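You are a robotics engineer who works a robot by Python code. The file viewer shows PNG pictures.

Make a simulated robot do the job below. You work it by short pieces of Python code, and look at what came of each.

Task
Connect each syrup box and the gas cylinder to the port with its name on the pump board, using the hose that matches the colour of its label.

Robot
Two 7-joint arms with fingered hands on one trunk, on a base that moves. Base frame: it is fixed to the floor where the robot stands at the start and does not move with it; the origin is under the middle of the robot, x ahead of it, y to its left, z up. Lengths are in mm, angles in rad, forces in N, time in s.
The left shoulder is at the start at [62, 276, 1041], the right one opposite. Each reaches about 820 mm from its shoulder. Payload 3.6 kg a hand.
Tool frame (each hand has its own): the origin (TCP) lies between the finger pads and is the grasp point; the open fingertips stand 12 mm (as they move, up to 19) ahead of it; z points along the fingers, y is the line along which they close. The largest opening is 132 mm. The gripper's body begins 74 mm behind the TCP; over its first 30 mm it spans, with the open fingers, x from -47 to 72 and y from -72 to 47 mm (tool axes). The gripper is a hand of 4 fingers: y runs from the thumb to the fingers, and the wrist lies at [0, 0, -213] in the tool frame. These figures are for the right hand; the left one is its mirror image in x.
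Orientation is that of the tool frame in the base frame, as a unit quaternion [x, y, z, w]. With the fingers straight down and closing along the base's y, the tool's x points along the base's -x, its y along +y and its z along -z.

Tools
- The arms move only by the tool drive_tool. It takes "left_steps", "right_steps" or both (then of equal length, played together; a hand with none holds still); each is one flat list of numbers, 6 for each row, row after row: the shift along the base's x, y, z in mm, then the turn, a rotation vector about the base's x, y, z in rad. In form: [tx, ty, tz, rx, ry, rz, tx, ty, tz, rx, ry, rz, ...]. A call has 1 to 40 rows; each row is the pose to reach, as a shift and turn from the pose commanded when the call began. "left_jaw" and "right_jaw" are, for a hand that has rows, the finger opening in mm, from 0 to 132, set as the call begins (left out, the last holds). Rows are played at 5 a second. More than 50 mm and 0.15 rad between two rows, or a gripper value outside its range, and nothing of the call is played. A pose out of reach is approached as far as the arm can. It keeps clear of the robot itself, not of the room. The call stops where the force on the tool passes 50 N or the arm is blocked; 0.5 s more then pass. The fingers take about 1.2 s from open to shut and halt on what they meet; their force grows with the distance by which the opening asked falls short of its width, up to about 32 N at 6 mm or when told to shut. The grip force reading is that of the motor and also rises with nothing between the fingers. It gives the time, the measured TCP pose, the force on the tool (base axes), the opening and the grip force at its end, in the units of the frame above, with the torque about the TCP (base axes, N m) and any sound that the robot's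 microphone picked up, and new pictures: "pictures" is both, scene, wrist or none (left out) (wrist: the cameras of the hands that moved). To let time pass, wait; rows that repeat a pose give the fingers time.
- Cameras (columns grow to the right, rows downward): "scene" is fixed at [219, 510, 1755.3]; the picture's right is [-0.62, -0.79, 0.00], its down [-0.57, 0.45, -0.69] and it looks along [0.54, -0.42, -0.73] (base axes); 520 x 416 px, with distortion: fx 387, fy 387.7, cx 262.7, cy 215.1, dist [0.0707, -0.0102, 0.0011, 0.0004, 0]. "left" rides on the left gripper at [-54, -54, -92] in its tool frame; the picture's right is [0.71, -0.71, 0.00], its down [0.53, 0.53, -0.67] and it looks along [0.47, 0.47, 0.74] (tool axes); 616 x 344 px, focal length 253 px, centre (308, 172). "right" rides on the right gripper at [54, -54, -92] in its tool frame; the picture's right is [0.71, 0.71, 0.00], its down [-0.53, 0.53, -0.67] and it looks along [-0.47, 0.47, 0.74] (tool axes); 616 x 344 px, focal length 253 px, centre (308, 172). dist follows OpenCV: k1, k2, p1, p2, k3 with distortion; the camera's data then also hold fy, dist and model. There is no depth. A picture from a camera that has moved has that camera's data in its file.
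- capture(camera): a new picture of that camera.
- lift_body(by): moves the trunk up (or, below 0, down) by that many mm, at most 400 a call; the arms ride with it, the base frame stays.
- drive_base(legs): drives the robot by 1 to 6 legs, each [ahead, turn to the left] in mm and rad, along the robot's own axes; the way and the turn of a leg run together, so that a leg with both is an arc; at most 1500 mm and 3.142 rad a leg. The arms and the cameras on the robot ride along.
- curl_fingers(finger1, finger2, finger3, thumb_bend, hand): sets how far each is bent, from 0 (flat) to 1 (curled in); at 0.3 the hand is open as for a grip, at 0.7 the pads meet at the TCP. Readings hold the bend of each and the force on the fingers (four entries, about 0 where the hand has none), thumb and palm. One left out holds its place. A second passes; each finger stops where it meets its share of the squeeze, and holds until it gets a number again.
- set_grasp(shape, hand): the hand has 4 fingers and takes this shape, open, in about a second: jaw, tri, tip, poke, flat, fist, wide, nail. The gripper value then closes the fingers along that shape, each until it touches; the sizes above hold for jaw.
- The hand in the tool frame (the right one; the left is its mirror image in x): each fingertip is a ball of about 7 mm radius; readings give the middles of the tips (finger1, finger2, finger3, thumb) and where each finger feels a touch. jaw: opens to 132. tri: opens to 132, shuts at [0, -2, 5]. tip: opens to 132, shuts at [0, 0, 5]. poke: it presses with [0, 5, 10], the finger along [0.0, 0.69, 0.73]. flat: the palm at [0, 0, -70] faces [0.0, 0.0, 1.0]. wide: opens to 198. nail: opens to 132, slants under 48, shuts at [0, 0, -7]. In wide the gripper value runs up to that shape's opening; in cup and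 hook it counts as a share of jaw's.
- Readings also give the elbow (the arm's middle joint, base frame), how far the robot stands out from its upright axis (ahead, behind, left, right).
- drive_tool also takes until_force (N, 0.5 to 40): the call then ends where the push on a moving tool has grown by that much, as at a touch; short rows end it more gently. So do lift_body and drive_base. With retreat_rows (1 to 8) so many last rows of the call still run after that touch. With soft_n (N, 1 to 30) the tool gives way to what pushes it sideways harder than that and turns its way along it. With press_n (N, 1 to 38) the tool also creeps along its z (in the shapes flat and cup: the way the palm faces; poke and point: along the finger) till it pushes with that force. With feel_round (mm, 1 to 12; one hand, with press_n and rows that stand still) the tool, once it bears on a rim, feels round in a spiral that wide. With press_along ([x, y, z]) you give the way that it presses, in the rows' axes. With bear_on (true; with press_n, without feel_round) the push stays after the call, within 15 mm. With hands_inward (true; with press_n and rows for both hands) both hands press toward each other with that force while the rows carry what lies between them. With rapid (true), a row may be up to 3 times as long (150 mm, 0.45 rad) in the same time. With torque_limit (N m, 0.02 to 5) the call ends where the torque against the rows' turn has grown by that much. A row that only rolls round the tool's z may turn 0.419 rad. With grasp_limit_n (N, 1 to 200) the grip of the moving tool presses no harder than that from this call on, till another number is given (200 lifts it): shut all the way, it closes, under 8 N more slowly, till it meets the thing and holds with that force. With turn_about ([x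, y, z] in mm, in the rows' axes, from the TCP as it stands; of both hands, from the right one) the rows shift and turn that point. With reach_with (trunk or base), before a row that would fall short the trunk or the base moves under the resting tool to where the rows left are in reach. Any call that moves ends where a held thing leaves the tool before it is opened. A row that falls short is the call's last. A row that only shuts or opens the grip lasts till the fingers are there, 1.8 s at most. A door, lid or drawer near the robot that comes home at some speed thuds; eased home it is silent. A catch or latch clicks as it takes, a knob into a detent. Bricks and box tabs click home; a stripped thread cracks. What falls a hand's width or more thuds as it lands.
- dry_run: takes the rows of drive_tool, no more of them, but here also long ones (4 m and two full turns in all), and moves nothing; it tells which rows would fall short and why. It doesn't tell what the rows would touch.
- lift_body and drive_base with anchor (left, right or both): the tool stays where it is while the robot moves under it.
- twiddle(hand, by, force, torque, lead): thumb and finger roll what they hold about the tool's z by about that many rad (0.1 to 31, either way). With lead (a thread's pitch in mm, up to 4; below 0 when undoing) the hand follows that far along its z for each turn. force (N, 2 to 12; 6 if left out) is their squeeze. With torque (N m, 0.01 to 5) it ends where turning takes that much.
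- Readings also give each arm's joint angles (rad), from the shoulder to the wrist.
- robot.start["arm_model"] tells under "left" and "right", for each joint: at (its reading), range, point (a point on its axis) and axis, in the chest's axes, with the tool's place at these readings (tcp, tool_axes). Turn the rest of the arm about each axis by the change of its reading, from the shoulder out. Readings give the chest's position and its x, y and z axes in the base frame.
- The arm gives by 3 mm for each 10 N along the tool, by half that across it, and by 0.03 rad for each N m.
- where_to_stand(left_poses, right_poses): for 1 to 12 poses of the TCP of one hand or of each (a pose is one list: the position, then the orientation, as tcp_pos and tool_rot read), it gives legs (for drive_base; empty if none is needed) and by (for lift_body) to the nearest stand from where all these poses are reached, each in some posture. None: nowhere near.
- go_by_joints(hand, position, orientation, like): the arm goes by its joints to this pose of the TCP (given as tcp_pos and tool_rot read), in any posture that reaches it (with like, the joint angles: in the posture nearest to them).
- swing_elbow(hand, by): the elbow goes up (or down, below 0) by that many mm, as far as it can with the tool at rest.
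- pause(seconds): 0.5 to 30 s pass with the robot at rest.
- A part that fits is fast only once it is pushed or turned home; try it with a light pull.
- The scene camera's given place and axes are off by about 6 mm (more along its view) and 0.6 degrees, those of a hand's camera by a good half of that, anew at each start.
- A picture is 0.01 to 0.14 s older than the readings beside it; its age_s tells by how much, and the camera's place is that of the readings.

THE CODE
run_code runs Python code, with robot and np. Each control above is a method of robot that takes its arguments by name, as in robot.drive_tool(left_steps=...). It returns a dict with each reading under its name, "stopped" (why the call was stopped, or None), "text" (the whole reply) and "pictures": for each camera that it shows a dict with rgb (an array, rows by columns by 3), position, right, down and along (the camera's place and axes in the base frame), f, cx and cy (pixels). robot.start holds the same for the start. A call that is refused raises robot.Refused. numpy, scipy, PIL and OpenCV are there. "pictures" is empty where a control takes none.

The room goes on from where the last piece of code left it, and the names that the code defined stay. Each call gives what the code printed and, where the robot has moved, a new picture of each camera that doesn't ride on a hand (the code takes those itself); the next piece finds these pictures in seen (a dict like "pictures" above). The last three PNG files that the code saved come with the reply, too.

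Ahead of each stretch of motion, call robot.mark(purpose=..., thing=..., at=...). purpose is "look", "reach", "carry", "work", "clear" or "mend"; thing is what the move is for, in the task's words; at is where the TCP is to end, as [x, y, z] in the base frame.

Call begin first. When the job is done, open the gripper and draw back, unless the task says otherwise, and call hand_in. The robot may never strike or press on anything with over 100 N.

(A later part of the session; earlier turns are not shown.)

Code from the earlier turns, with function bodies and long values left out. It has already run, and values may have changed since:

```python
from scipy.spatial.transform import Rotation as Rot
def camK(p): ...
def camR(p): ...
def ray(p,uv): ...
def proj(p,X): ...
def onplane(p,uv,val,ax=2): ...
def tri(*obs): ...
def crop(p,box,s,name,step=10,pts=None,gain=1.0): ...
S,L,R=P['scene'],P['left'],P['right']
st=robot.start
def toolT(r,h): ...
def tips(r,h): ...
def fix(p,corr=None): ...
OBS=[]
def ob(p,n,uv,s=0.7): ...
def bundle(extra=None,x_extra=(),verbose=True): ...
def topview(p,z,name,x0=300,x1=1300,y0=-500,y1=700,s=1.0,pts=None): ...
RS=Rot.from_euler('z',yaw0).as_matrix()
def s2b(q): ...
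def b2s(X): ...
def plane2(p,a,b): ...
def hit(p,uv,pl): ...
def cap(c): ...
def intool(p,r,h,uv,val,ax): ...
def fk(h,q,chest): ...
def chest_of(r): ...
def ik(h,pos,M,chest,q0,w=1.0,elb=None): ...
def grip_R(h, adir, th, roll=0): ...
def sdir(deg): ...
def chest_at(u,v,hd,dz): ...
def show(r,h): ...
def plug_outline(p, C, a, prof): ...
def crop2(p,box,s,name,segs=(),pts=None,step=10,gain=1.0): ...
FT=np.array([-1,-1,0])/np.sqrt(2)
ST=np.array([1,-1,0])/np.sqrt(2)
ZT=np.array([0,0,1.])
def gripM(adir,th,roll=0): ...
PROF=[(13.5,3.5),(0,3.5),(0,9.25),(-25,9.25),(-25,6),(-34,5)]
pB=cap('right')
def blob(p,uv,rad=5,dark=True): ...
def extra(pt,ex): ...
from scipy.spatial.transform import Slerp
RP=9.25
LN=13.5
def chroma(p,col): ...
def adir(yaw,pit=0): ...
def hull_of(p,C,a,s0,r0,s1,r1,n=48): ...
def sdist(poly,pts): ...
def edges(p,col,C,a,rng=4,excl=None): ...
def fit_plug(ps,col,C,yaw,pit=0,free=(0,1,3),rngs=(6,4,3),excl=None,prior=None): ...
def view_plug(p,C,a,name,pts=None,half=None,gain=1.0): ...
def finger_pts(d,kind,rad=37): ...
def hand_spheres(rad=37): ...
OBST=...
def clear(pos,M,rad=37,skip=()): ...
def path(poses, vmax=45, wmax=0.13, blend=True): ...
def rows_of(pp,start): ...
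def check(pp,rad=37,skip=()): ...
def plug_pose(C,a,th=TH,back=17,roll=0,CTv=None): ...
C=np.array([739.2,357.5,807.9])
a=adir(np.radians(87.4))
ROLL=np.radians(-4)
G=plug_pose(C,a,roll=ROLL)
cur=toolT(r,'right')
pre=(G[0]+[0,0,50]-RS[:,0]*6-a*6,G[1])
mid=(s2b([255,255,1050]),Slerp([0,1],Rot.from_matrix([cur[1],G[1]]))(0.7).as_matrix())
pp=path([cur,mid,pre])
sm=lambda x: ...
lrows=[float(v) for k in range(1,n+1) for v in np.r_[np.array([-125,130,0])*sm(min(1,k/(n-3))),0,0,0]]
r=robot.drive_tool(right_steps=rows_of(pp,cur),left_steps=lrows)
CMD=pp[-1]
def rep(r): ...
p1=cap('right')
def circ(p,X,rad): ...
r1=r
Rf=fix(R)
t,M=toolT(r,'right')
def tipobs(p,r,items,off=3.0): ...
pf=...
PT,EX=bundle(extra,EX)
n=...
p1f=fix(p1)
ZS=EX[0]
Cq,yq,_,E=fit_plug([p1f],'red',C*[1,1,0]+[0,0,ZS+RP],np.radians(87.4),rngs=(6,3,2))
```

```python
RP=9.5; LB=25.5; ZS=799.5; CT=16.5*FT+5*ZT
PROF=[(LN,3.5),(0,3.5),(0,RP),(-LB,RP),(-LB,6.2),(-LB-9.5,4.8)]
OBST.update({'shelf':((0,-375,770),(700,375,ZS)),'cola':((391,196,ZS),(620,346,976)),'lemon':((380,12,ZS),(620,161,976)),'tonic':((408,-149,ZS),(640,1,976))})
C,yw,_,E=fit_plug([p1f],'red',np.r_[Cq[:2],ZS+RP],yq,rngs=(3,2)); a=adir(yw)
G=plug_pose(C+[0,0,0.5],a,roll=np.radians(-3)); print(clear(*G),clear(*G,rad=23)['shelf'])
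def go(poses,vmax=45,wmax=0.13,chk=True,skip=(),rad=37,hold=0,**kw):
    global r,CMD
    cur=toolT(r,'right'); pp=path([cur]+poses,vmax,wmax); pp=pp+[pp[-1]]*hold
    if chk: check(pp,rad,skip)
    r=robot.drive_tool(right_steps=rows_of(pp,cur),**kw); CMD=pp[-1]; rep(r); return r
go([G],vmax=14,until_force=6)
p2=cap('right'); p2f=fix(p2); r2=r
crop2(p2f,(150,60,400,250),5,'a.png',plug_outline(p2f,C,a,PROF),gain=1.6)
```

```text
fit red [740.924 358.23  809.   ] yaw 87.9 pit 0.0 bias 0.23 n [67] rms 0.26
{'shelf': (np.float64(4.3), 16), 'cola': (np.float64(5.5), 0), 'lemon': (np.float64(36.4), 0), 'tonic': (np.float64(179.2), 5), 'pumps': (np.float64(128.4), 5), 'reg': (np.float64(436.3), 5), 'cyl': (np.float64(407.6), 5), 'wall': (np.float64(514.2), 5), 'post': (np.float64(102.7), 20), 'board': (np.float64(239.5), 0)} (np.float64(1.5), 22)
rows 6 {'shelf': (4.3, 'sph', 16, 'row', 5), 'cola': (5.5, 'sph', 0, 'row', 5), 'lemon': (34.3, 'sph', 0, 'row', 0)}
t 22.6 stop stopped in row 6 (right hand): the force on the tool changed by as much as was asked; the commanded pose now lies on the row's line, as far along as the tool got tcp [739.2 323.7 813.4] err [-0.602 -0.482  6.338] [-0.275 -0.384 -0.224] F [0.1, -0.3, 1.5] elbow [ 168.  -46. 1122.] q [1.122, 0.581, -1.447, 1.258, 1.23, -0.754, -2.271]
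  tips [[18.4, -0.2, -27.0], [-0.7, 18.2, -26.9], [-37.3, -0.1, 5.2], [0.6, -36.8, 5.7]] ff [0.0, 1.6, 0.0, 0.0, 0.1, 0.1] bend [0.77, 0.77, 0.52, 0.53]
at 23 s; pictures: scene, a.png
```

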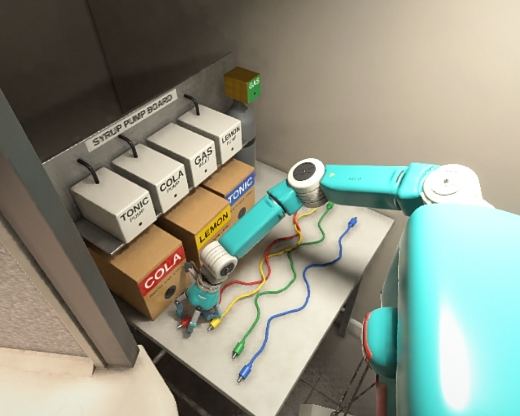

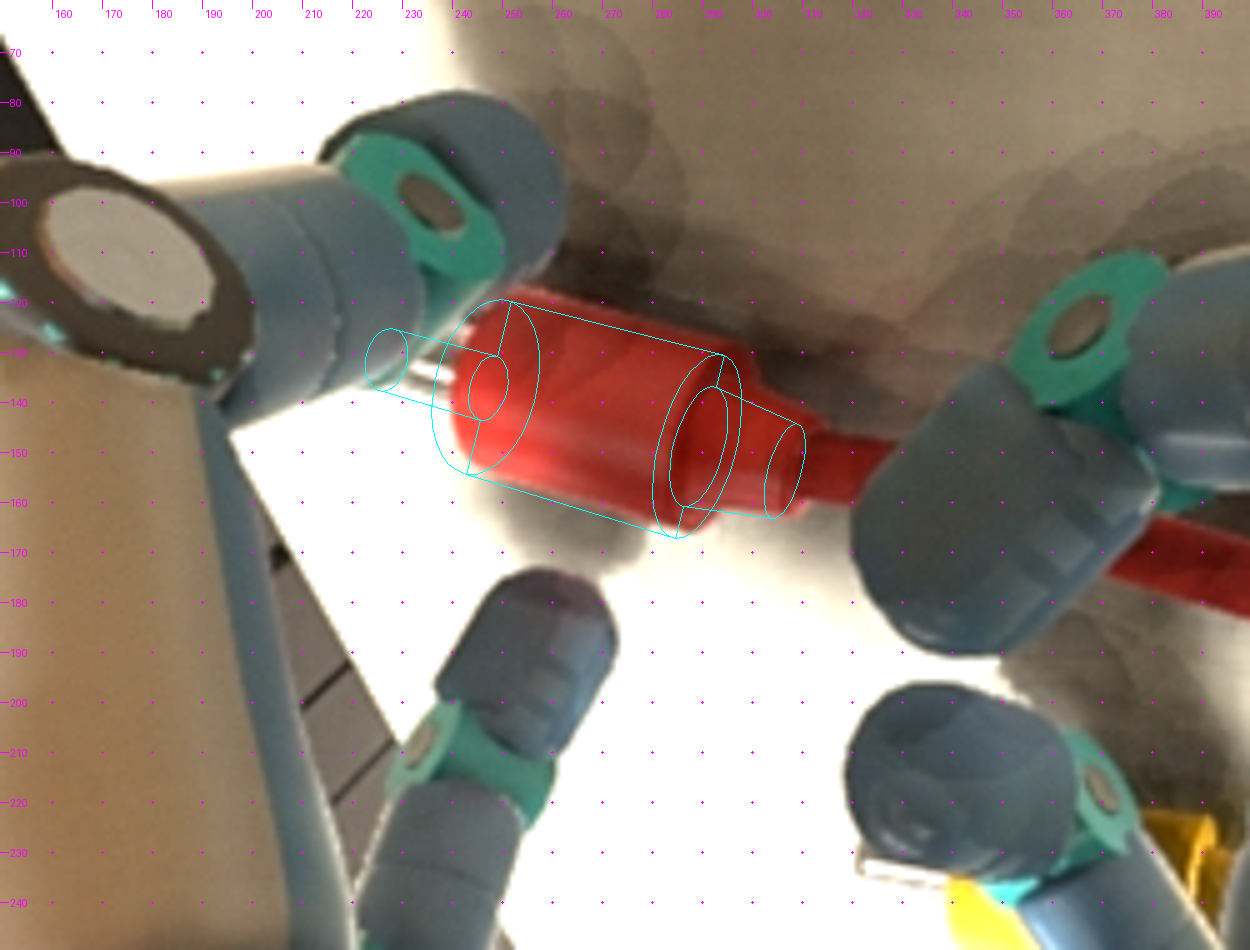

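```python
Sf=fix(S); pBf=fix(pB)
y0=np.radians(101); Cy,ywy,_,E=fit_plug([pBf,Sf],'yellow',np.r_[(PT['p_yellowL']+12.5*adir(y0))[:2],809],y0,rngs=(3,2,2))
def seg_d(X,A,B):
    d=B-A; s=np.clip((X-A)@d/(d@d),0,1); return np.linalg.norm(X-(A+np.outer(s,d)),axis=1)
def hook_pts():
    out=[]
    for d in ([1,0,0],[0,1,0]):
        J=np.array([[58,-36],[37,-19],[19,-27]])
        for i in range(2):
            for s in np.linspace(0,1,8):
                rr,z=J[i]*(1-s)+J[i+1]*s; out.append(np.array(d)*rr+[0,0,z])
    return np.array(out)
def plug_clear(pos,M,Cn,an):
    X=pos+hook_pts()@M.T; rel=X-Cn; s=rel@an; rad=np.linalg.norm(rel-np.outer(s,an),axis=1)
    d1=np.hypot(np.maximum(rad-RP,0),np.maximum(np.maximum(s,-LB-s),0))
    d2=seg_d(X,Cn-an*LB,Cn-an*(LB+8))-6
    d=np.minimum(d1,d2); return round(d.min(),1),int(d.argmin())
print('now (centre line to yellow surface)',plug_clear(*toolT(r,'right'),Cy,adir(ywy)))
Cn,yn,_,E=fit_plug([p2f],'red',C,yw,rngs=(5,3,2)); an=adir(yn)
for th in (25,20,18,16):
  for ro in (-3,0):
    for back in (17,19):
      g=plug_pose(Cn+[0,0,0.5],an,np.radians(th),back,np.radians(ro)); c=clear(*g)
      print(th,ro,back,plug_clear(*g,Cy,adir(ywy)),c['cola'],c['shelf'])
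```

```text
fit yellow [689.107 300.332 809.   ] yaw 102.3 pit 0.0 bias -0.06 n [67, 53] rms 0.27
now (centre line to yellow surface) (np.float64(6.7), 18)
fit red [742.538 355.409 809.   ] yaw 86.9 pit 0.0 bias 0.30 n [65] rms 0.35
25 -3 17 (np.float64(1.6), 18) (np.float64(6.4), 0) (np.float64(4.3), 16)
25 -3 19 (np.float64(2.2), 18) (np.float64(7.0), 0) (np.float64(4.3), 16)
25 0 17 (np.float64(3.4), 18) (np.float64(2.0), 0) (np.float64(5.7), 10)
25 0 19 (np.float64(3.7), 18) (np.float64(2.7), 0) (np.float64(5.7), 10)
20 -3 17 (np.float64(6.3), 18) (np.float64(4.0), 0) (np.float64(4.4), 22)
20 -3 19 (np.float64(6.1), 18) (np.float64(4.7), 0) (np.float64(4.4), 22)
20 0 17 (np.float64(8.4), 18) (np.float64(-0.6), 0) (np.float64(5.8), 22)
20 0 19 (np.float64(8.1), 19) (np.float64(0.1), 0) (np.float64(5.8), 22)
18 -3 17 (np.float64(8.3), 19) (np.float64(3.1), 0) (np.float64(4.1), 22)
18 -3 19 (np.float64(8.0), 19) (np.float64(3.7), 0) (np.float64(4.1), 22)
18 0 17 (np.float64(10.2), 19) (np.float64(-1.6), 0) (np.float64(5.5), 22)
18 0 19 (np.float64(9.9), 19) (np.float64(-1.0), 0) (np.float64(5.5), 22)
16 -3 17 (np.float64(10.0), 19) (np.float64(2.0), 0) (np.float64(3.8), 22)
16 -3 19 (np.float64(9.8), 19) (np.float64(2.7), 0) (np.float64(3.8), 22)
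16 0 17 (np.float64(12.1), 19) (np.float64(-2.7), 0) (np.float64(5.2), 22)
16 0 19 (np.float64(11.8), 19) (np.float64(-2.1), 0) (np.float64(5.2), 22)
at 23 s; pictures: none, as the robot has not moved
```

```python
THr=np.radians(19)
G=plug_pose(Cn+[0,0,0.4],an,THr,17.0,np.radians(-2)); print(plug_clear(*G,Cy,adir(ywy)),clear(*G))
cur=toolT(r,'right')
half=(0.75*cur[0]+0.25*G[0],Slerp([0,1],Rot.from_matrix([cur[1],G[1]]))(0.8).as_matrix())
go([half,G],vmax=5,wmax=0.06,until_force=6)
p3=cap('right'); p3f=fix(p3); r3=r
Cn3,yn3,_,E=fit_plug([p3f],'red',Cn,yn,rngs=(5,3,2))
t,M=toolT(r,'right'); print('face in tool',(Cn3-t)@M@np.c_[FT,ST,ZT],'pinch rel face',(t+M@CT-Cn3)@np.c_[adir(yn3),np.cross([0,0,1],adir(yn3)),ZT])
crop2(p3f,(150,60,400,250),5,'a.png',plug_outline(p3f,Cn3,adir(yn3),PROF),gain=1.6)
```

```text
(np.float64(7.9), 18) {'shelf': (np.float64(4.6), 22), 'cola': (np.float64(2.0), 0), 'lemon': (np.float64(40.0), 0), 'tonic': (np.float64(189.0), 5), 'pumps': (np.float64(118.9), 5), 'reg': (np.float64(444.2), 5), 'cyl': (np.float64(417.8), 5), 'wall': (np.float64(530.2), 5), 'post': (np.float64(101.0), 20), 'board': (np.float64(236.0), 0)}
rows 5 {'shelf': (4.6, 'sph', 22, 'row', 4), 'cola': (2.0, 'sph', 0, 'row', 4), 'lemon': (37.6, 'sph', 0, 'row', 0)}
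t 24.0 stop None tcp [740.7 322.  807.8] err [-0.032  0.773 -0.956] [0.164 0.39  0.285] F [-0.2, 0.7, 0.1] elbow [ 164.  -30. 1125.] q [1.148, 0.525, -1.447, 1.159, 1.33, -0.853, -2.344]
  tips [[18.4, -0.2, -27.0], [-0.7, 18.2, -26.9], [-37.3, -0.1, 5.2], [0.6, -36.8, 5.7]] ff [0.0, 0.4, 0.1, 0.1, 0.0, 0.0] bend [0.77, 0.77, 0.52, 0.53]
fit red [740.263 354.776 809.   ] yaw 86.5 pit 0.0 bias 0.42 n [66] rms 0.44
face in tool [31.319 -1.992  9.542] pinch rel face [-15.464  -2.192  -0.513]
at 24 s; pictures: scene, a.png
```

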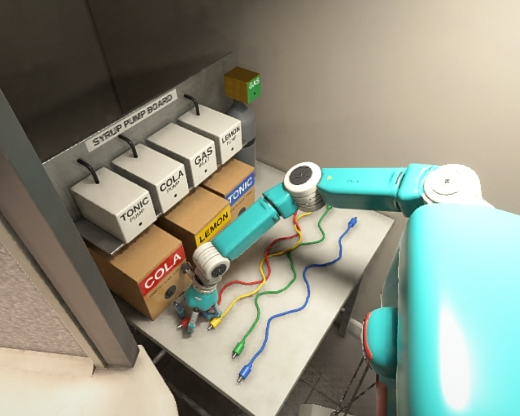

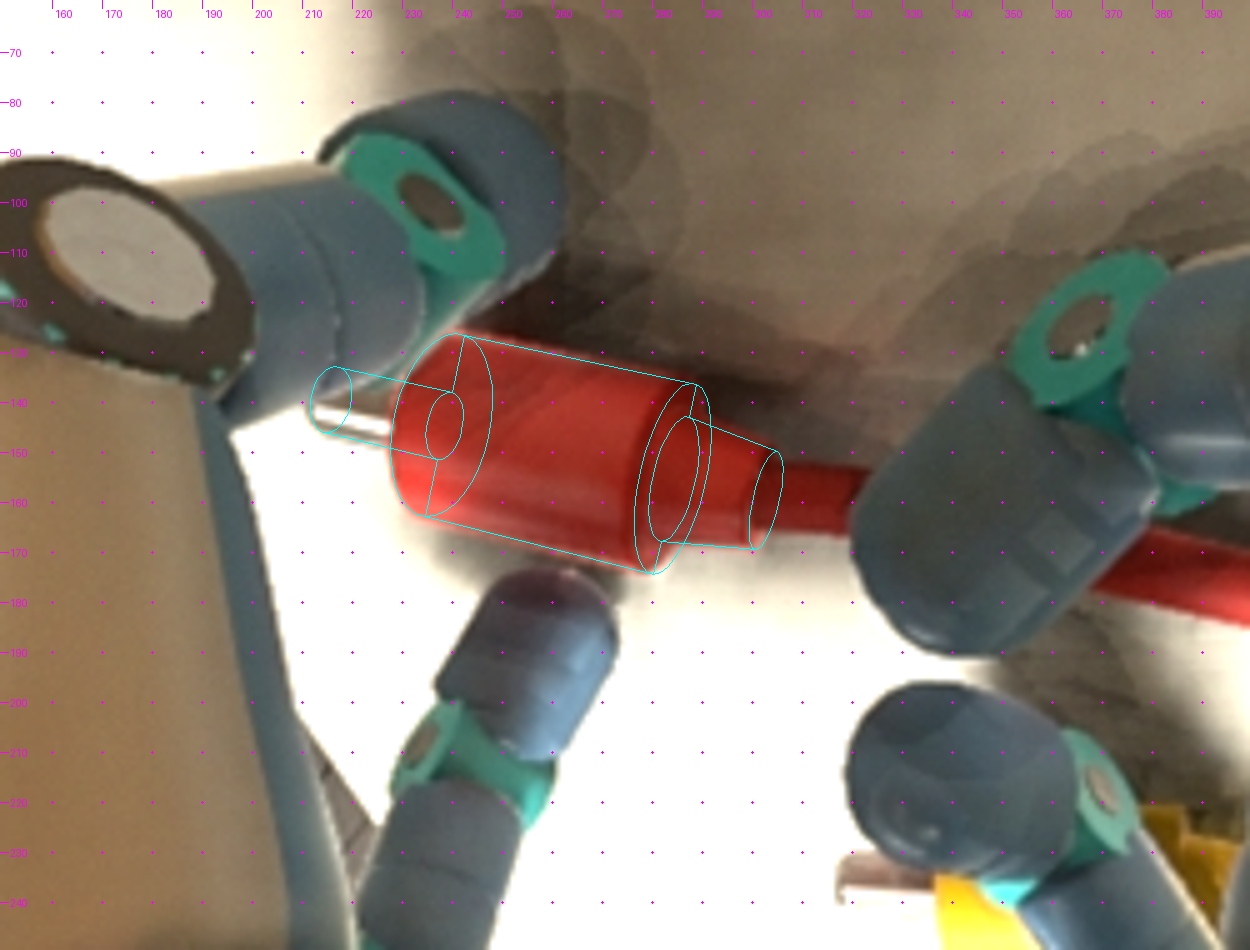

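```python
a3=adir(yn3); l3=np.cross([0,0,1],a3)
t,M=toolT(r,'right')
go([(t-2.0*a3+1.7*l3+[0,0,0.3],M)],chk=False)
r=robot.curl_fingers(finger3=0.7,thumb_bend=0.7,hand='right'); rep(r); print(r['text'])
p4=cap('right'); p4f=fix(p4); r4=r
Cn4,yn4,_,E=fit_plug([p4f],'red',Cn3,yn3,rngs=(5,3,2))
crop2(p4f,(150,60,400,250),5,'a.png',plug_outline(p4f,Cn4,adir(yn4),PROF),gain=1.6,pts=E[0])
```

```text
t 24.7 stop None tcp [741.7 320.9 808.8] err [2.818 0.794 0.7  ] [-0.167 -0.063  0.033] F [-0.1, 1.3, 0.2] elbow [ 163.  -29. 1126.] q [1.148, 0.532, -1.449, 1.173, 1.323, -0.853, -2.334]
  tips [[18.4, -0.2, -27.0], [-0.7, 18.2, -26.9], [-37.3, -0.1, 5.2], [0.6, -36.8, 5.7]] ff [0.1, 0.3, 0.1, 0.1, 0.0, 0.0] bend [0.77, 0.77, 0.52, 0.53]
t 26.0 stop None tcp [738.8 322.1 813. ] err [-0.082  1.994  4.9  ] [0.55  0.128 0.033] F [-0.3, 2.5, 7.6] elbow [ 166.  -34. 1127.] q [1.15, 0.538, -1.443, 1.182, 1.323, -0.848, -2.33]
  tips [[18.4, -0.2, -27.0], [-0.7, 18.2, -26.9], [-25.8, -0.6, 11.2], [0.0, 12.2, -4.8]] ff [0.0, 0.0, 9.5, 0.0, 1.3, 0.0] bend [0.77, 0.77, 0.56, 0.95]
time_s: 26.0
left_tcp_pos: [309.9, 569.4, 1204.7]
left_tool_rot: [-0.312, 0.95, -0.001, -0.001]
left_contact_force: [-0.2, 0.2, 0.5]
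left_mean force: [-0.07, 0.12, -0.09]
left_ft_torque: [-0.02, -0.01, -0.01]
left_grip_width: 41.8
left_grasp_force: 0.0
left_shape: fingers
left_bend: [1.0, 0.55, 0.3, 0.55]
left_finger forces: [0.0, 0.0, 0.0, 0.0, 0.1, 0.0]
left_fingertips: [[17.2, 0.0, -39.0], [0.2, 32.3, 4.7], [73.3, 0.1, 4.7], [-0.2, -30.9, 4.5]]
left_joint angles: [1.527, 1.503, -0.976, 2.012, -1.136, 1.833, -0.63]
left_elbow: [40.0, 630.1, 1330.2]
right_tcp_pos: [738.8, 322.1, 813.0]
right_tool_rot: [0.902, -0.397, -0.05, -0.164]
right_contact_force: [-0.3, 2.5, 7.6]
right_mean force: [0.63, 1.02, 4.53]
right_ft_torque: [0.22, 0.13, -0.02]
right_grip_width: 16.6
right_grasp_force: 5.4
right_shape: fingers
right_bend: [0.77, 0.77, 0.56, 0.95]
right_finger forces: [0.0, 0.0, 9.5, 0.0, 1.3, 0.0]
right_fingertips: [[18.4, -0.2, -27.0], [-0.7, 18.2, -26.9], [-25.8, -0.6, 11.2], [0.0, 12.2, -4.8]]
right_touch: [-, -, [-26.1, 3.0, 17.3], [-5.4, 10.2, -1.5]]
right_joint angles: [1.15, 0.538, -1.443, 1.182, 1.323, -0.848, -2.33]
right_elbow: [693.1, -15.1, 1126.6]
trunk travel left (down, up): [-498.0, 178.0]
robot x, y, heading: [215.7, 82.8, 0.63]
stands out: [620.0, 260.0, 612.0, 430.0]
chest position: [220.1, 86.5, 1221.4]
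chest axes: [[0.8062, 0.5915, -0.0108], [-0.5915, 0.8063, -0.0004], [0.0084, 0.0067, 0.9999]]
fit red [741.507 350.549 809.   ] yaw 58.8 pit 0.0 bias 0.45 n [11] rms 0.19
at 26 s; pictures: scene, a.png
```

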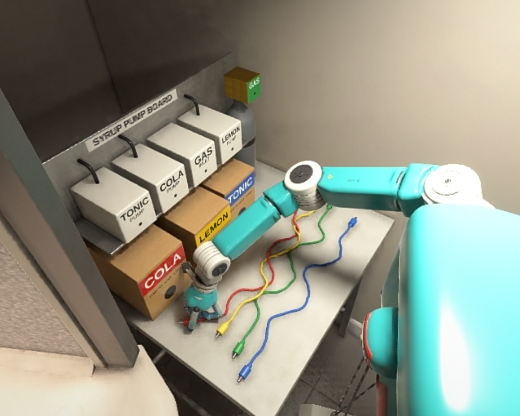

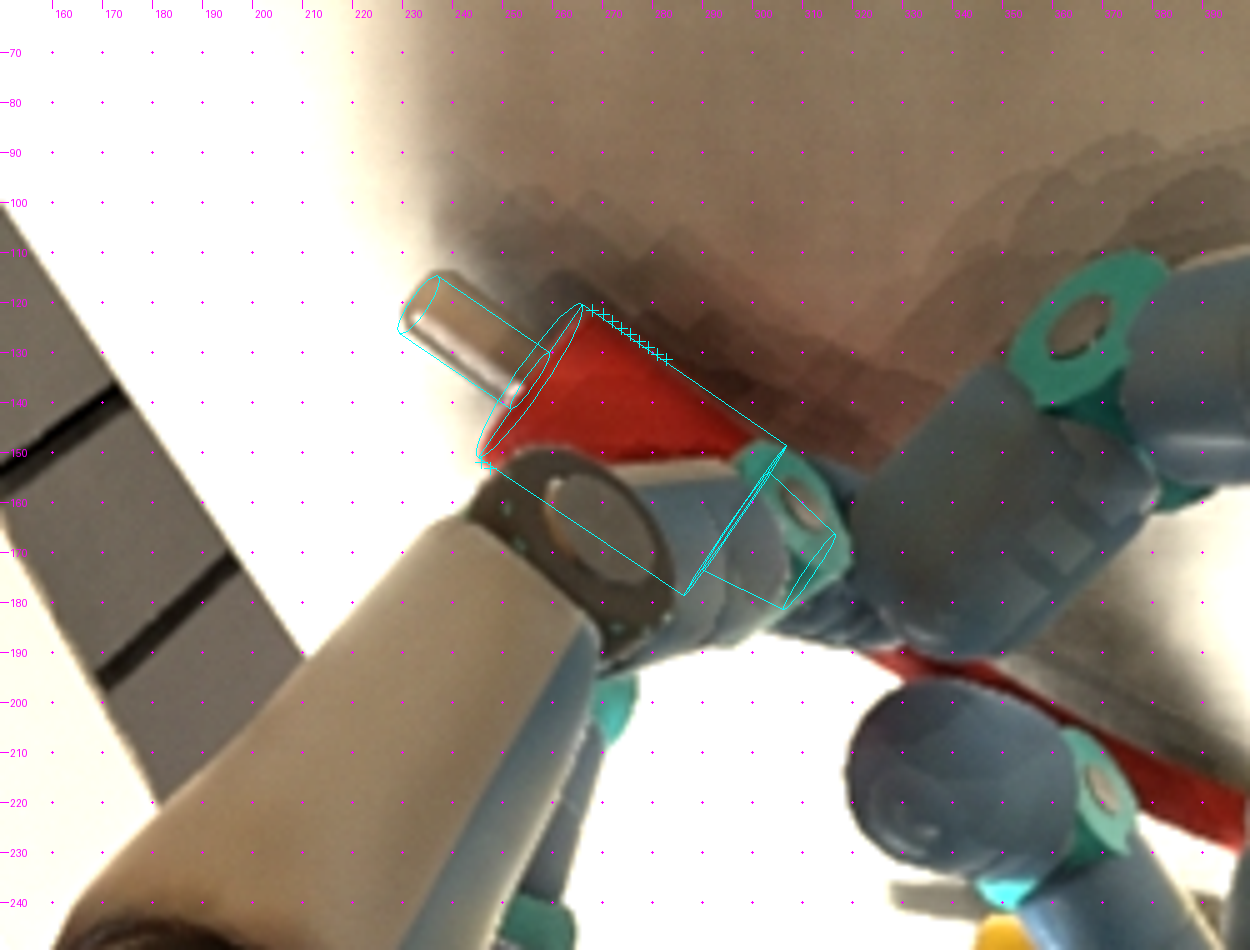

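```python
rr=robot.capture(camera='right'); print({k:v for k,v in rr.items() if k not in('pictures','text')}); 
p=rr['pictures']['right'];p['cam']='right'; crop(p,(0,0,616,344),2,'a.png',step=50,gain=1.4)
q=cap('scene'); crop(q,(160,260,260,360),9,'b.png')
print('thumb PIP,DIP',[intool(p,r,'right',uv,8,0) for uv in [(270,165),(310,160)]])
print('thumb PIP,DIP at .52',[intool(p3,r3,'right',uv,8,0) for uv in [(175,110),(236,100)]])
print('hook PIP,DIP',[intool(p3,r3,'right',uv,-8,1) for uv in [(449,107),(365.5,124.5)]])
```

```text
{'stopped': None, 'taken': ''}
thumb PIP,DIP [array([  8.   , -20.934, -32.62 ]), array([  8.   ,  -2.172, -13.763])]
thumb PIP,DIP at .52 [array([  8.   , -51.483, -35.888]), array([  8.   , -38.546, -11.542])]
hook PIP,DIP [array([ 58.729,  -8.   , -43.926]), array([ 38.88 ,  -8.   , -28.406])]
at 28 s; pictures: a.png, b.png
```

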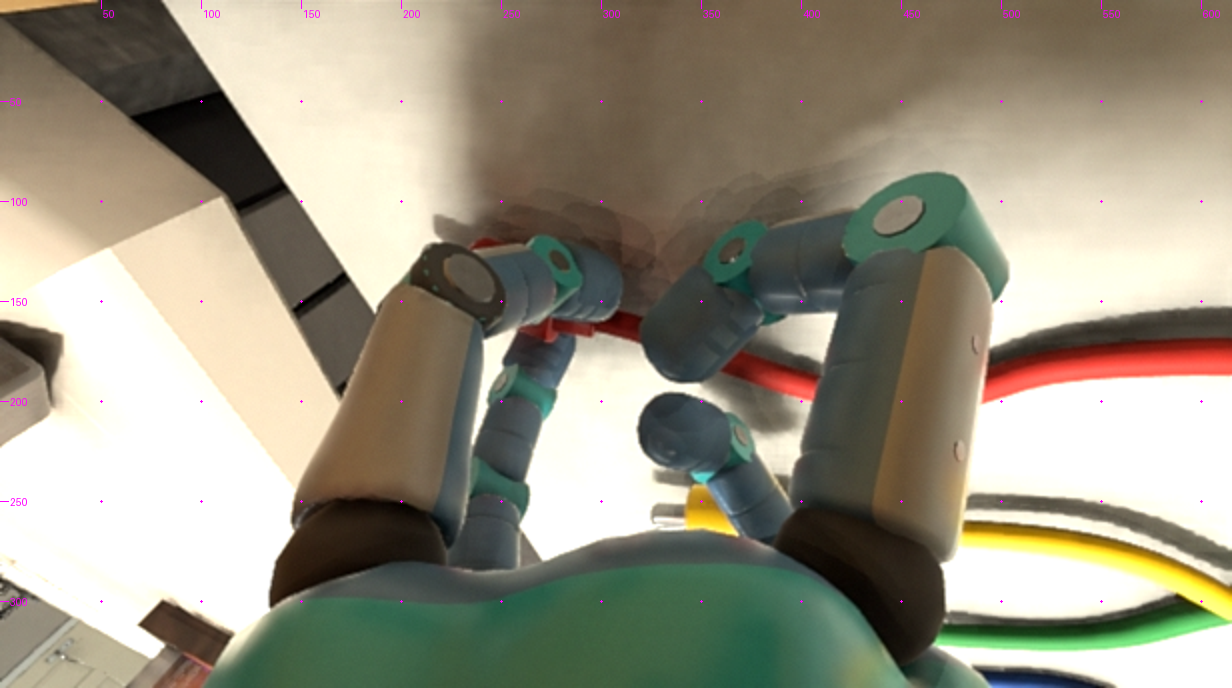

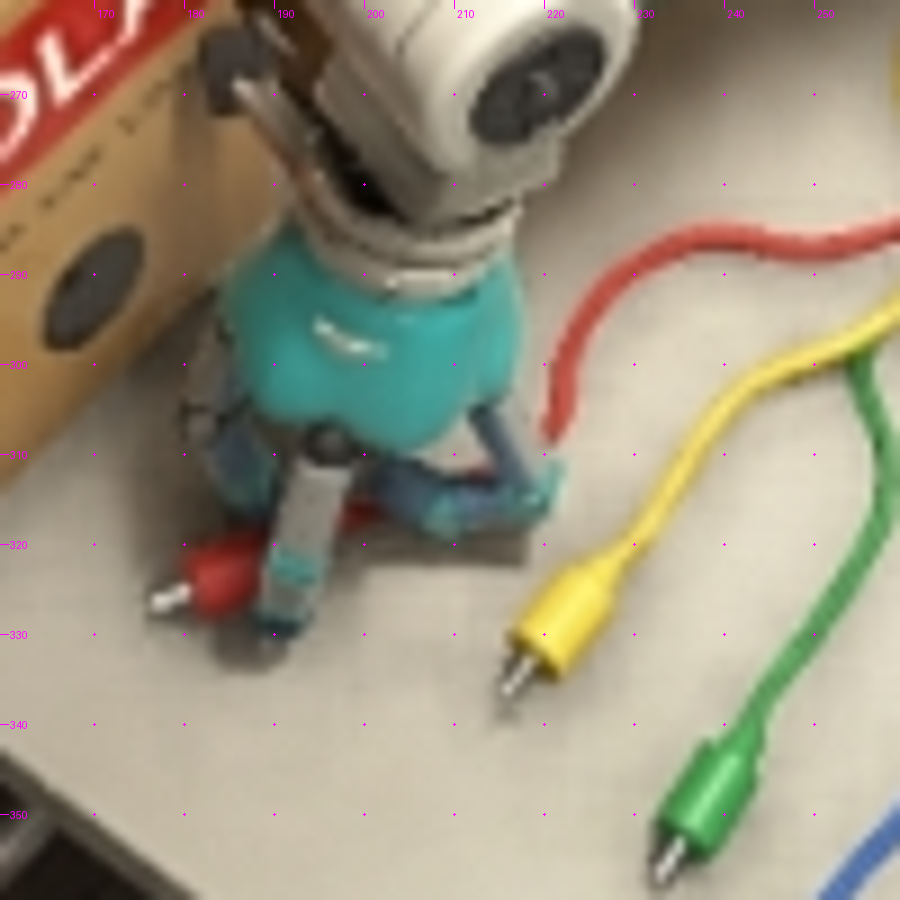

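```python
robot.mark(purpose="mend",thing="red hose's left plug",at=[735,330,820])
r=robot.pause(seconds=0.5); rep(r); print(r.get('right_touch'),r['right_grasp_force'],r['right_mean force'])
```

```text
t 28.7 stop None tcp [739.  320.7 812.1] err [0.118 0.594 4.   ] [ 0.414  0.094 -0.128] F [-0.4, -1.0, 7.4] elbow [ 166.  -34. 1127.] q [1.15, 0.538, -1.445, 1.182, 1.325, -0.85, -2.33]
  tips [[18.4, -0.2, -27.0], [-0.7, 18.2, -26.9], [-25.0, 0.5, 9.3], [0.0, -7.1, 2.2]] ff [0.1, 0.0, 6.7, 0.0, 5.3, 0.0] bend [0.77, 0.77, 0.57, 0.7]
[None, None, [-22.6, 0.9, 12.7], [-3.7, -6.1, 4.2]] 6.1 [-0.4, 0.06, 7.33]
at 29 s; pictures: scene
```

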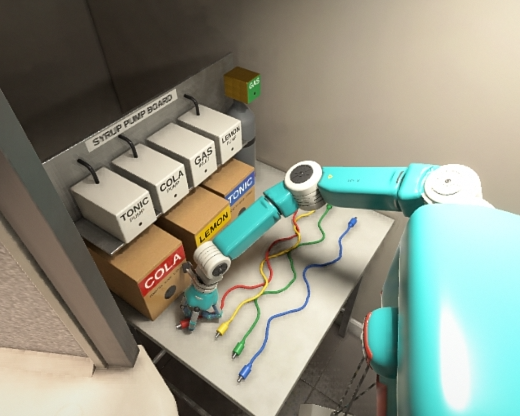

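```python
r=robot.curl_fingers(finger3=0.53,thumb_bend=0.53,hand='right'); rep(r)
import time; time.sleep(1.0)
p5=cap('right'); p5f=fix(p5); r5=r
crop2(p5f,(150,60,400,250),5,'a.png',gain=1.6)
q=cap('scene'); crop(q,(160,260,260,360),9,'b.png')
```

```text
t 30.4 stop None tcp [738.3 320.  807.1] err [-0.582 -0.106 -1.   ] [0.027 0.098 0.064] F [0.6, -0.3, -0.1] elbow [ 164.  -32. 1123.] q [1.147, 0.532, -1.449, 1.173, 1.321, -0.852, -2.332]
  tips [[18.4, -0.2, -27.0], [-0.7, 18.2, -26.9], [-34.5, 0.0, 6.1], [0.0, -33.4, 5.7]] ff [0.0, 0.0, 0.1, 0.1, 0.1, 0.0] bend [0.77, 0.77, 0.53, 0.53]
at 30 s; pictures: scene, a.png, b.png
```

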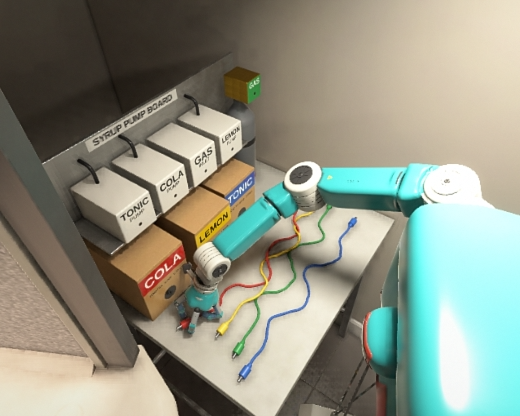

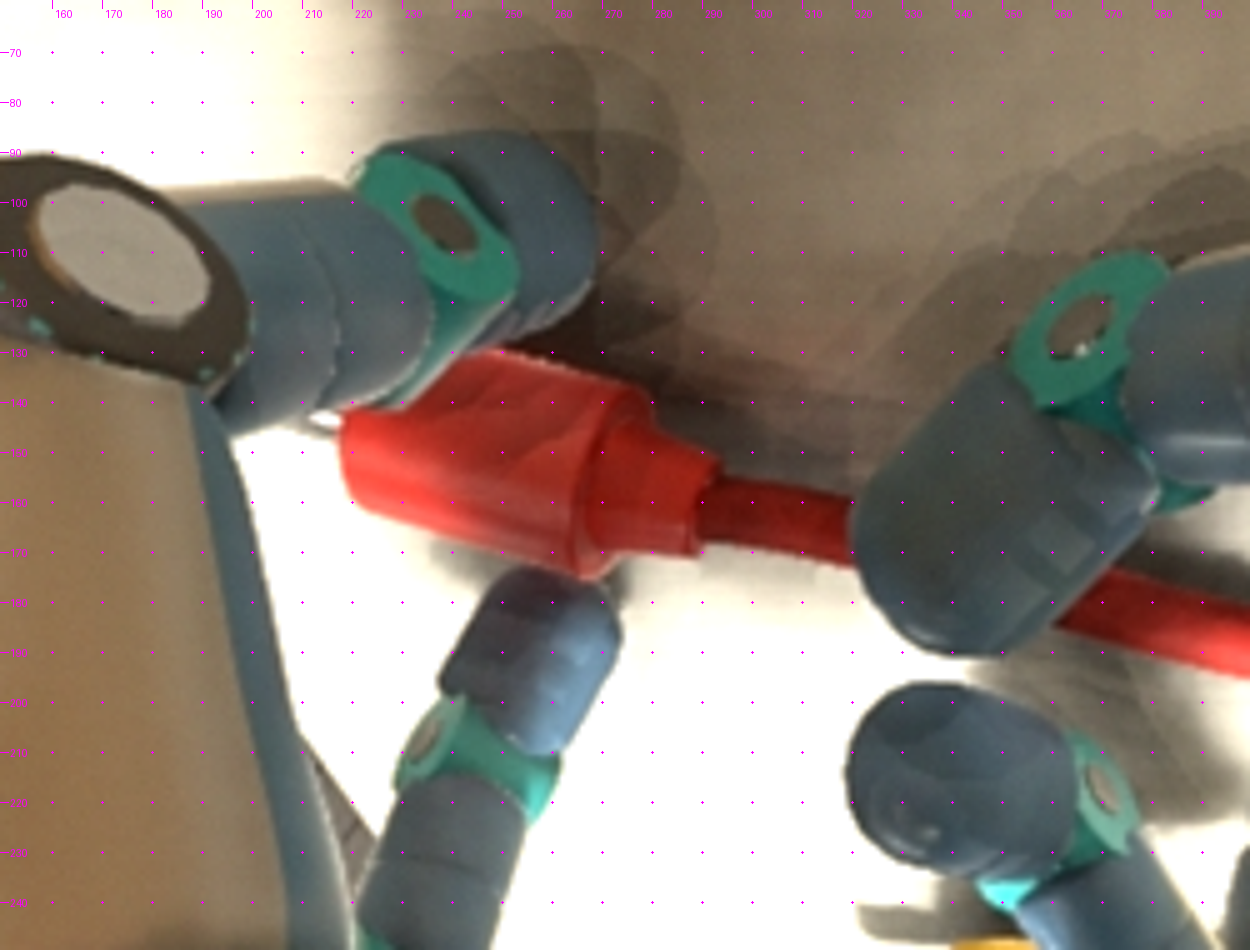

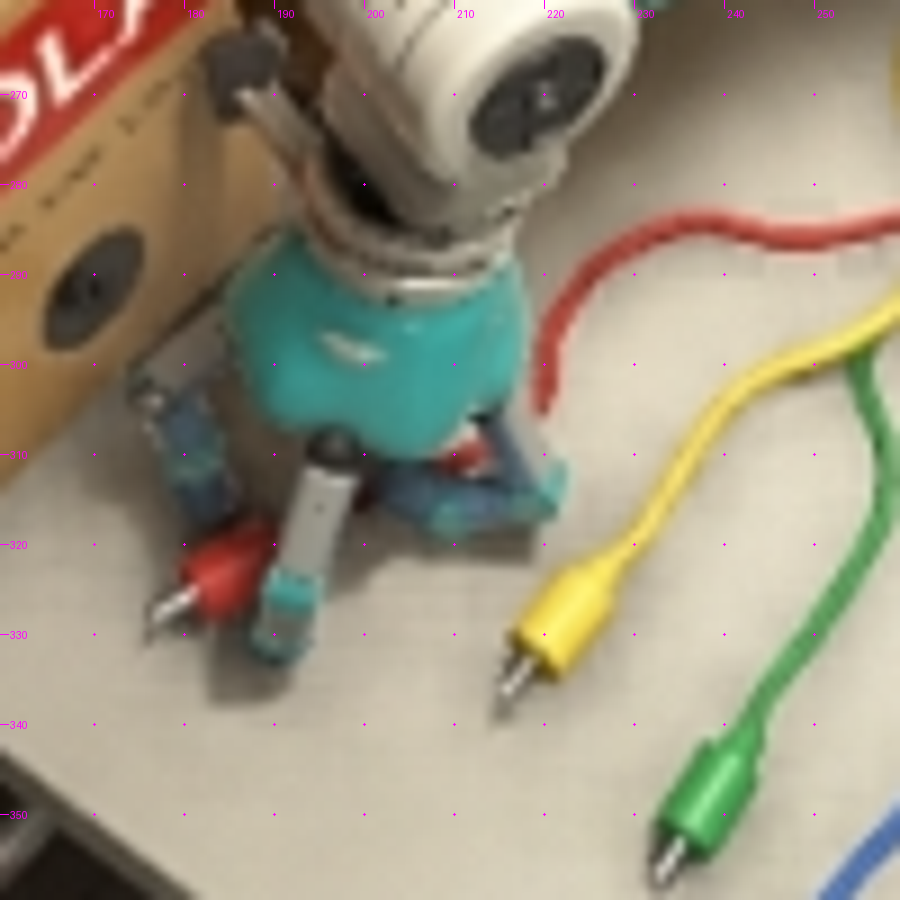

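```python
ZS=800.3; CT=16.5*FT+5.6*ZT
def retool(p,r,pose):
    # the picture's camera placed on the given tool pose instead of the noisy reading
    t,M=toolT(r,'right'); q=dict(p); A=pose[1]@M.T
    q['position']=pose[0]+A@(p['position']-t)
    for k in('right','down','along'): q[k]=A@p[k]
    return q
EST=(np.mean([toolT(x,'right')[0] for x in (r5,)]+[CMD[0],[739.0,320.7,808.3]],axis=0),CMD[1]); print(EST[0])
pe=fix(retool(p5,r5,EST))
thumbx=lambda Q:(Q[:,0]<250)&(Q[:,1]<144)
Cn,yn,_,E=fit_plug([pe],'red',np.r_[(Cn3+6*a3)[:2],ZS+RP],yn3,rngs=(6,3,2),excl=thumbx); an=adir(yn)
crop2(pe,(150,60,400,250),5,'a.png',plug_outline(pe,Cn,an,PROF),gain=1.6,pts=E[0])
THr=np.radians(23)
G=plug_pose(Cn+[0,0,0.9],an,THr,17.5,0); print(G[0]-EST[0],clear(*G))
```

```text
[738.727 320.269 807.833]
fit red [741.258 359.947 809.8  ] yaw 83.1 pit 0.0 bias 0.41 n [48] rms 0.39
[-1.666  5.055  1.574] {'shelf': (np.float64(8.0), 22), 'cola': (np.float64(7.8), 0), 'lemon': (np.float64(35.1), 0), 'tonic': (np.float64(184.4), 5), 'pumps': (np.float64(124.9), 5), 'reg': (np.float64(440.2), 5), 'cyl': (np.float64(412.9), 5), 'wall': (np.float64(521.8), 5), 'post': (np.float64(97.6), 20), 'board': (np.float64(241.8), 0)}
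at 30 s; pictures: a.png
```

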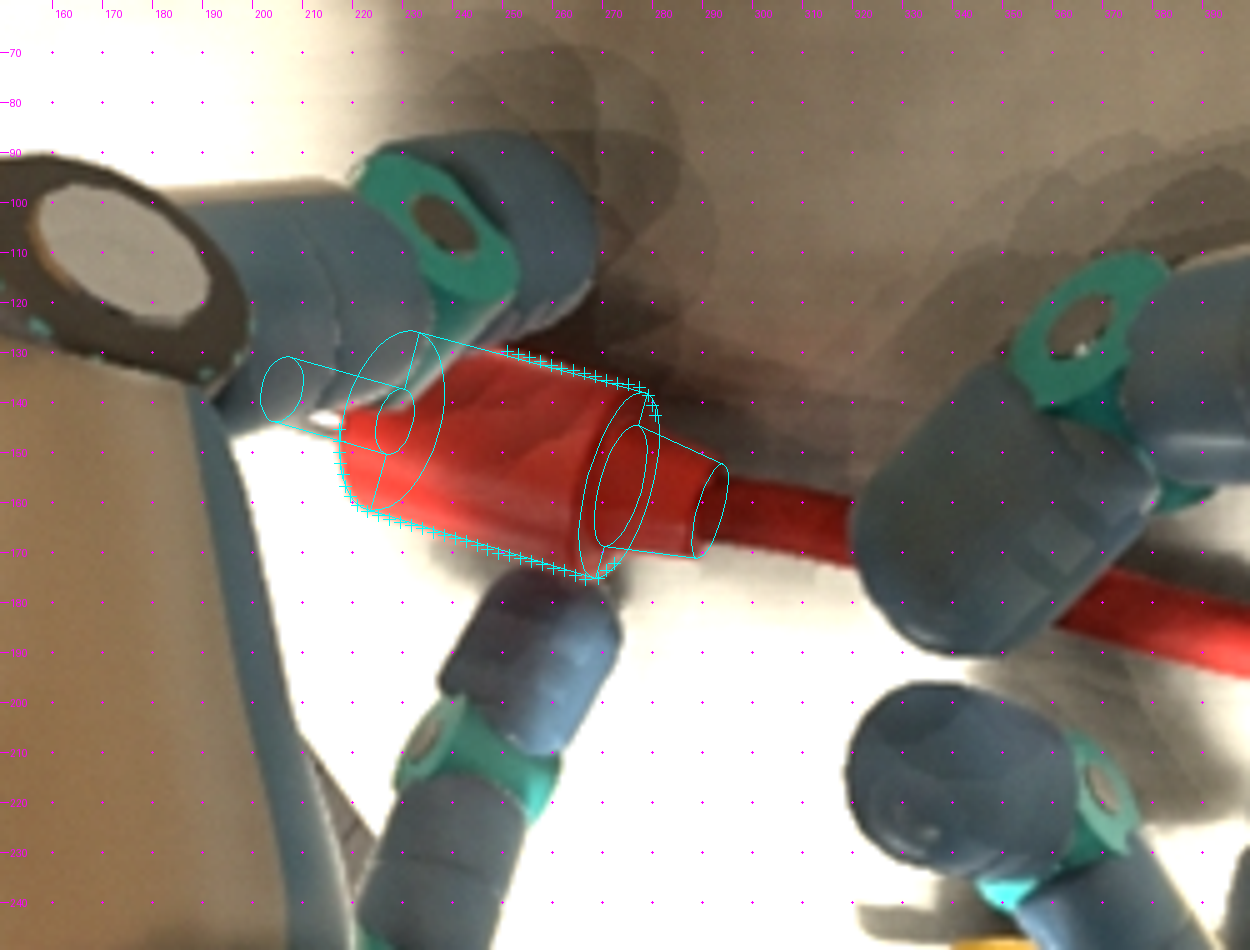

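```python
def upd(r,pose,w):
    global EST
    t,M=toolT(r,'right')
    EST=(pose[0]+w*(t-pose[0]),Rot.from_rotvec(w*Rot.from_matrix(M@pose[1].T).as_rotvec()).as_matrix()@pose[1])
def go(poses,vmax=45,wmax=0.13,chk=True,skip=(),rad=37,hold=0,**kw):
    global r,CMD
    cur=EST; pp=path([cur]+poses,vmax,wmax); pp=pp+[pp[-1]]*hold
    if chk: check(pp,rad,skip)
    r=robot.drive_tool(right_steps=rows_of(pp,cur),**kw); CMD=pp[-1]; rep(r)
    dist=np.linalg.norm(CMD[0]-cur[0])+200*Rot.from_matrix(CMD[1]@cur[1].T).magnitude()
    upd(r,CMD,1.0 if r['stopped'] else (0.5 if dist>120 else 0.15)); return r
def look():
    p=cap('right'); return fix(retool(p,r,EST))
def curl(b3,bt=None):
    global r
    r=robot.curl_fingers(finger3=b3,thumb_bend=b3 if bt is None else bt,hand='right'); rep(r); print('  touch',r.get('right_touch'),'grasp',r['right_grasp_force'],'mean F',r.get('right_mean force'))
robot.mark(purpose="reach",thing="red hose's left plug",at=[float(v) for v in G[0]])
go([G],vmax=5,wmax=0.05)
curl(0.575)
pe=look()
crop2(pe,(150,60,400,250),5,'a.png',plug_outline(pe,Cn,an,PROF),gain=1.6)
```

```text
rows 5 {'shelf': (4.5, 'sph', 22, 'row', 0), 'cola': (3.8, 'sph', 0, 'row', 0), 'lemon': (35.1, 'sph', 0, 'row', 4)}
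t 31.7 stop None tcp [737.6 324.5 810.2] err [ 0.539 -0.824  0.792] [-0.304 -0.212 -0.171] F [-0.9, -0.5, 0.4] elbow [ 164.  -42. 1117.] q [1.124, 0.553, -1.433, 1.218, 1.267, -0.798, -2.215]
  tips [[18.4, -0.2, -27.0], [-0.7, 18.2, -26.9], [-34.5, 0.0, 6.1], [0.1, -34.5, 5.1]] ff [0.0, 0.0, 0.0, 0.0, 0.0, 0.0] bend [0.77, 0.77, 0.53, 0.53]
t 32.6 stop None tcp [737.9 324.6 810.4] err [ 0.839 -0.724  0.992] [-0.304 -0.212 -0.171] F [0.7, 0.4, 0.7] elbow [ 164.  -42. 1117.] q [1.124, 0.553, -1.433, 1.216, 1.267, -0.798, -2.217]
  tips [[18.4, -0.2, -27.0], [-0.7, 18.2, -26.9], [-27.4, 0.2, 5.8], [-0.4, -28.3, 4.3]] ff [0.0, 0.0, 0.0, 0.0, 0.0, 0.0] bend [0.77, 0.77, 0.57, 0.57]
  touch None grasp 0.1 mean F [-0.21, 0.05, 0.01]
at 33 s; pictures: scene, a.png
```

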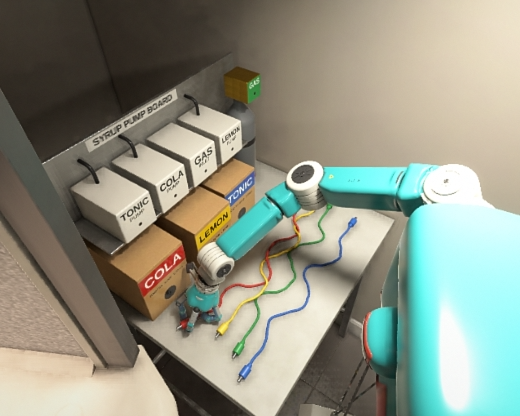

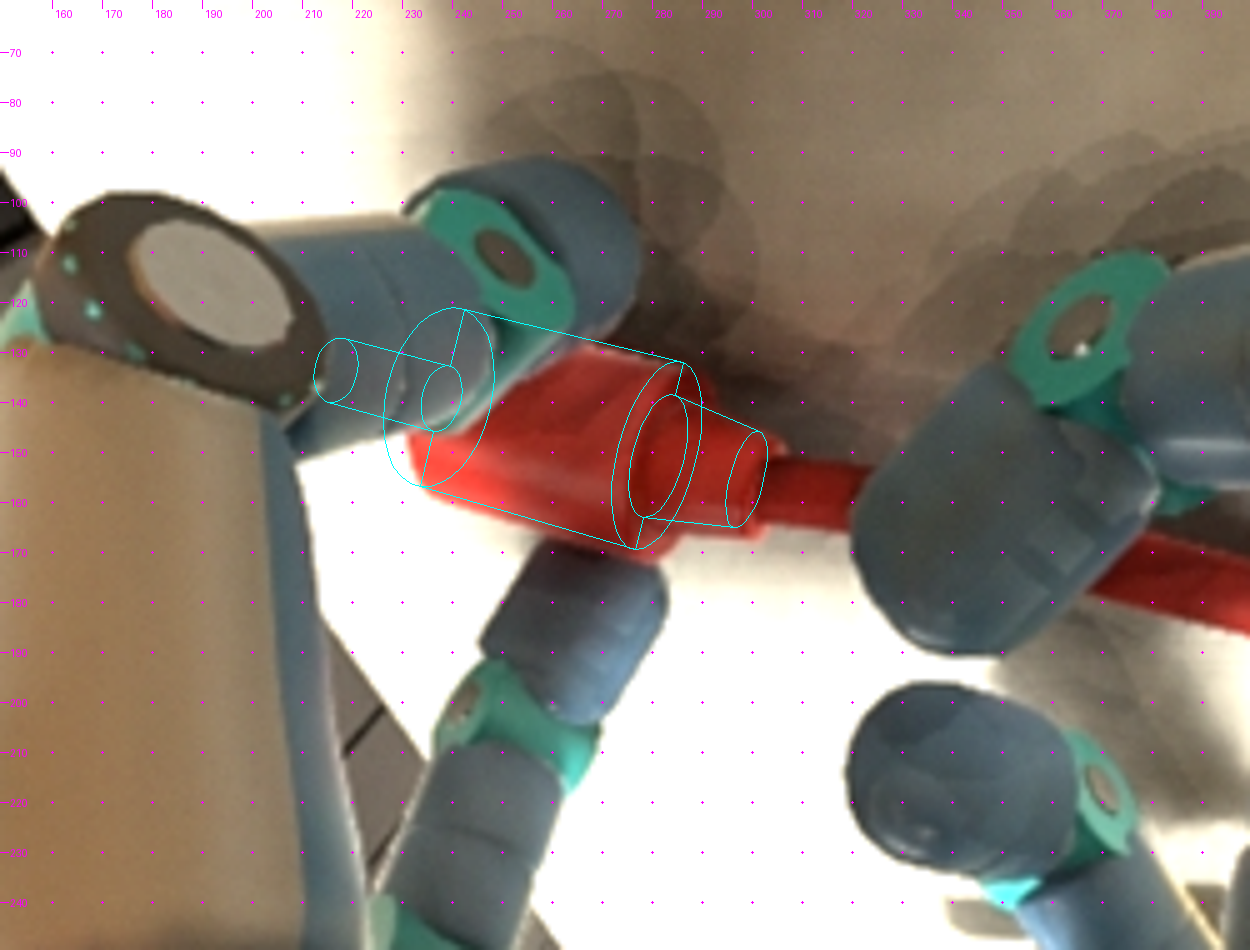

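```python
curl(0.62); time.sleep(0.5)
pe=look()
crop2(pe,(150,60,400,250),5,'a.png',plug_outline(pe,Cn,an,PROF),gain=1.6)
q=cap('scene'); crop(q,(160,260,260,360),9,'b.png')
```

```text
t 33.8 stop None tcp [737.9 324.6 810.2] err [ 0.839 -0.724  0.792] [-0.304 -0.212 -0.171] F [1.0, -0.4, 0.1] elbow [ 164.  -42. 1117.] q [1.124, 0.553, -1.433, 1.216, 1.267, -0.798, -2.217]
  tips [[18.4, -0.2, -27.0], [-0.7, 18.2, -26.9], [-21.8, 0.1, 5.9], [0.4, -17.7, 1.0]] ff [0.0, 0.0, 8.7, 0.0, 8.9, 0.0] bend [0.77, 0.77, 0.61, 0.63]
  touch [None, None, [-19.4, -1.6, 6.0], [-4.3, -13.5, 2.9]] grasp 9.4 mean F [0.11, 0.07, -0.11]
at 34 s; pictures: scene, a.png, b.png
```

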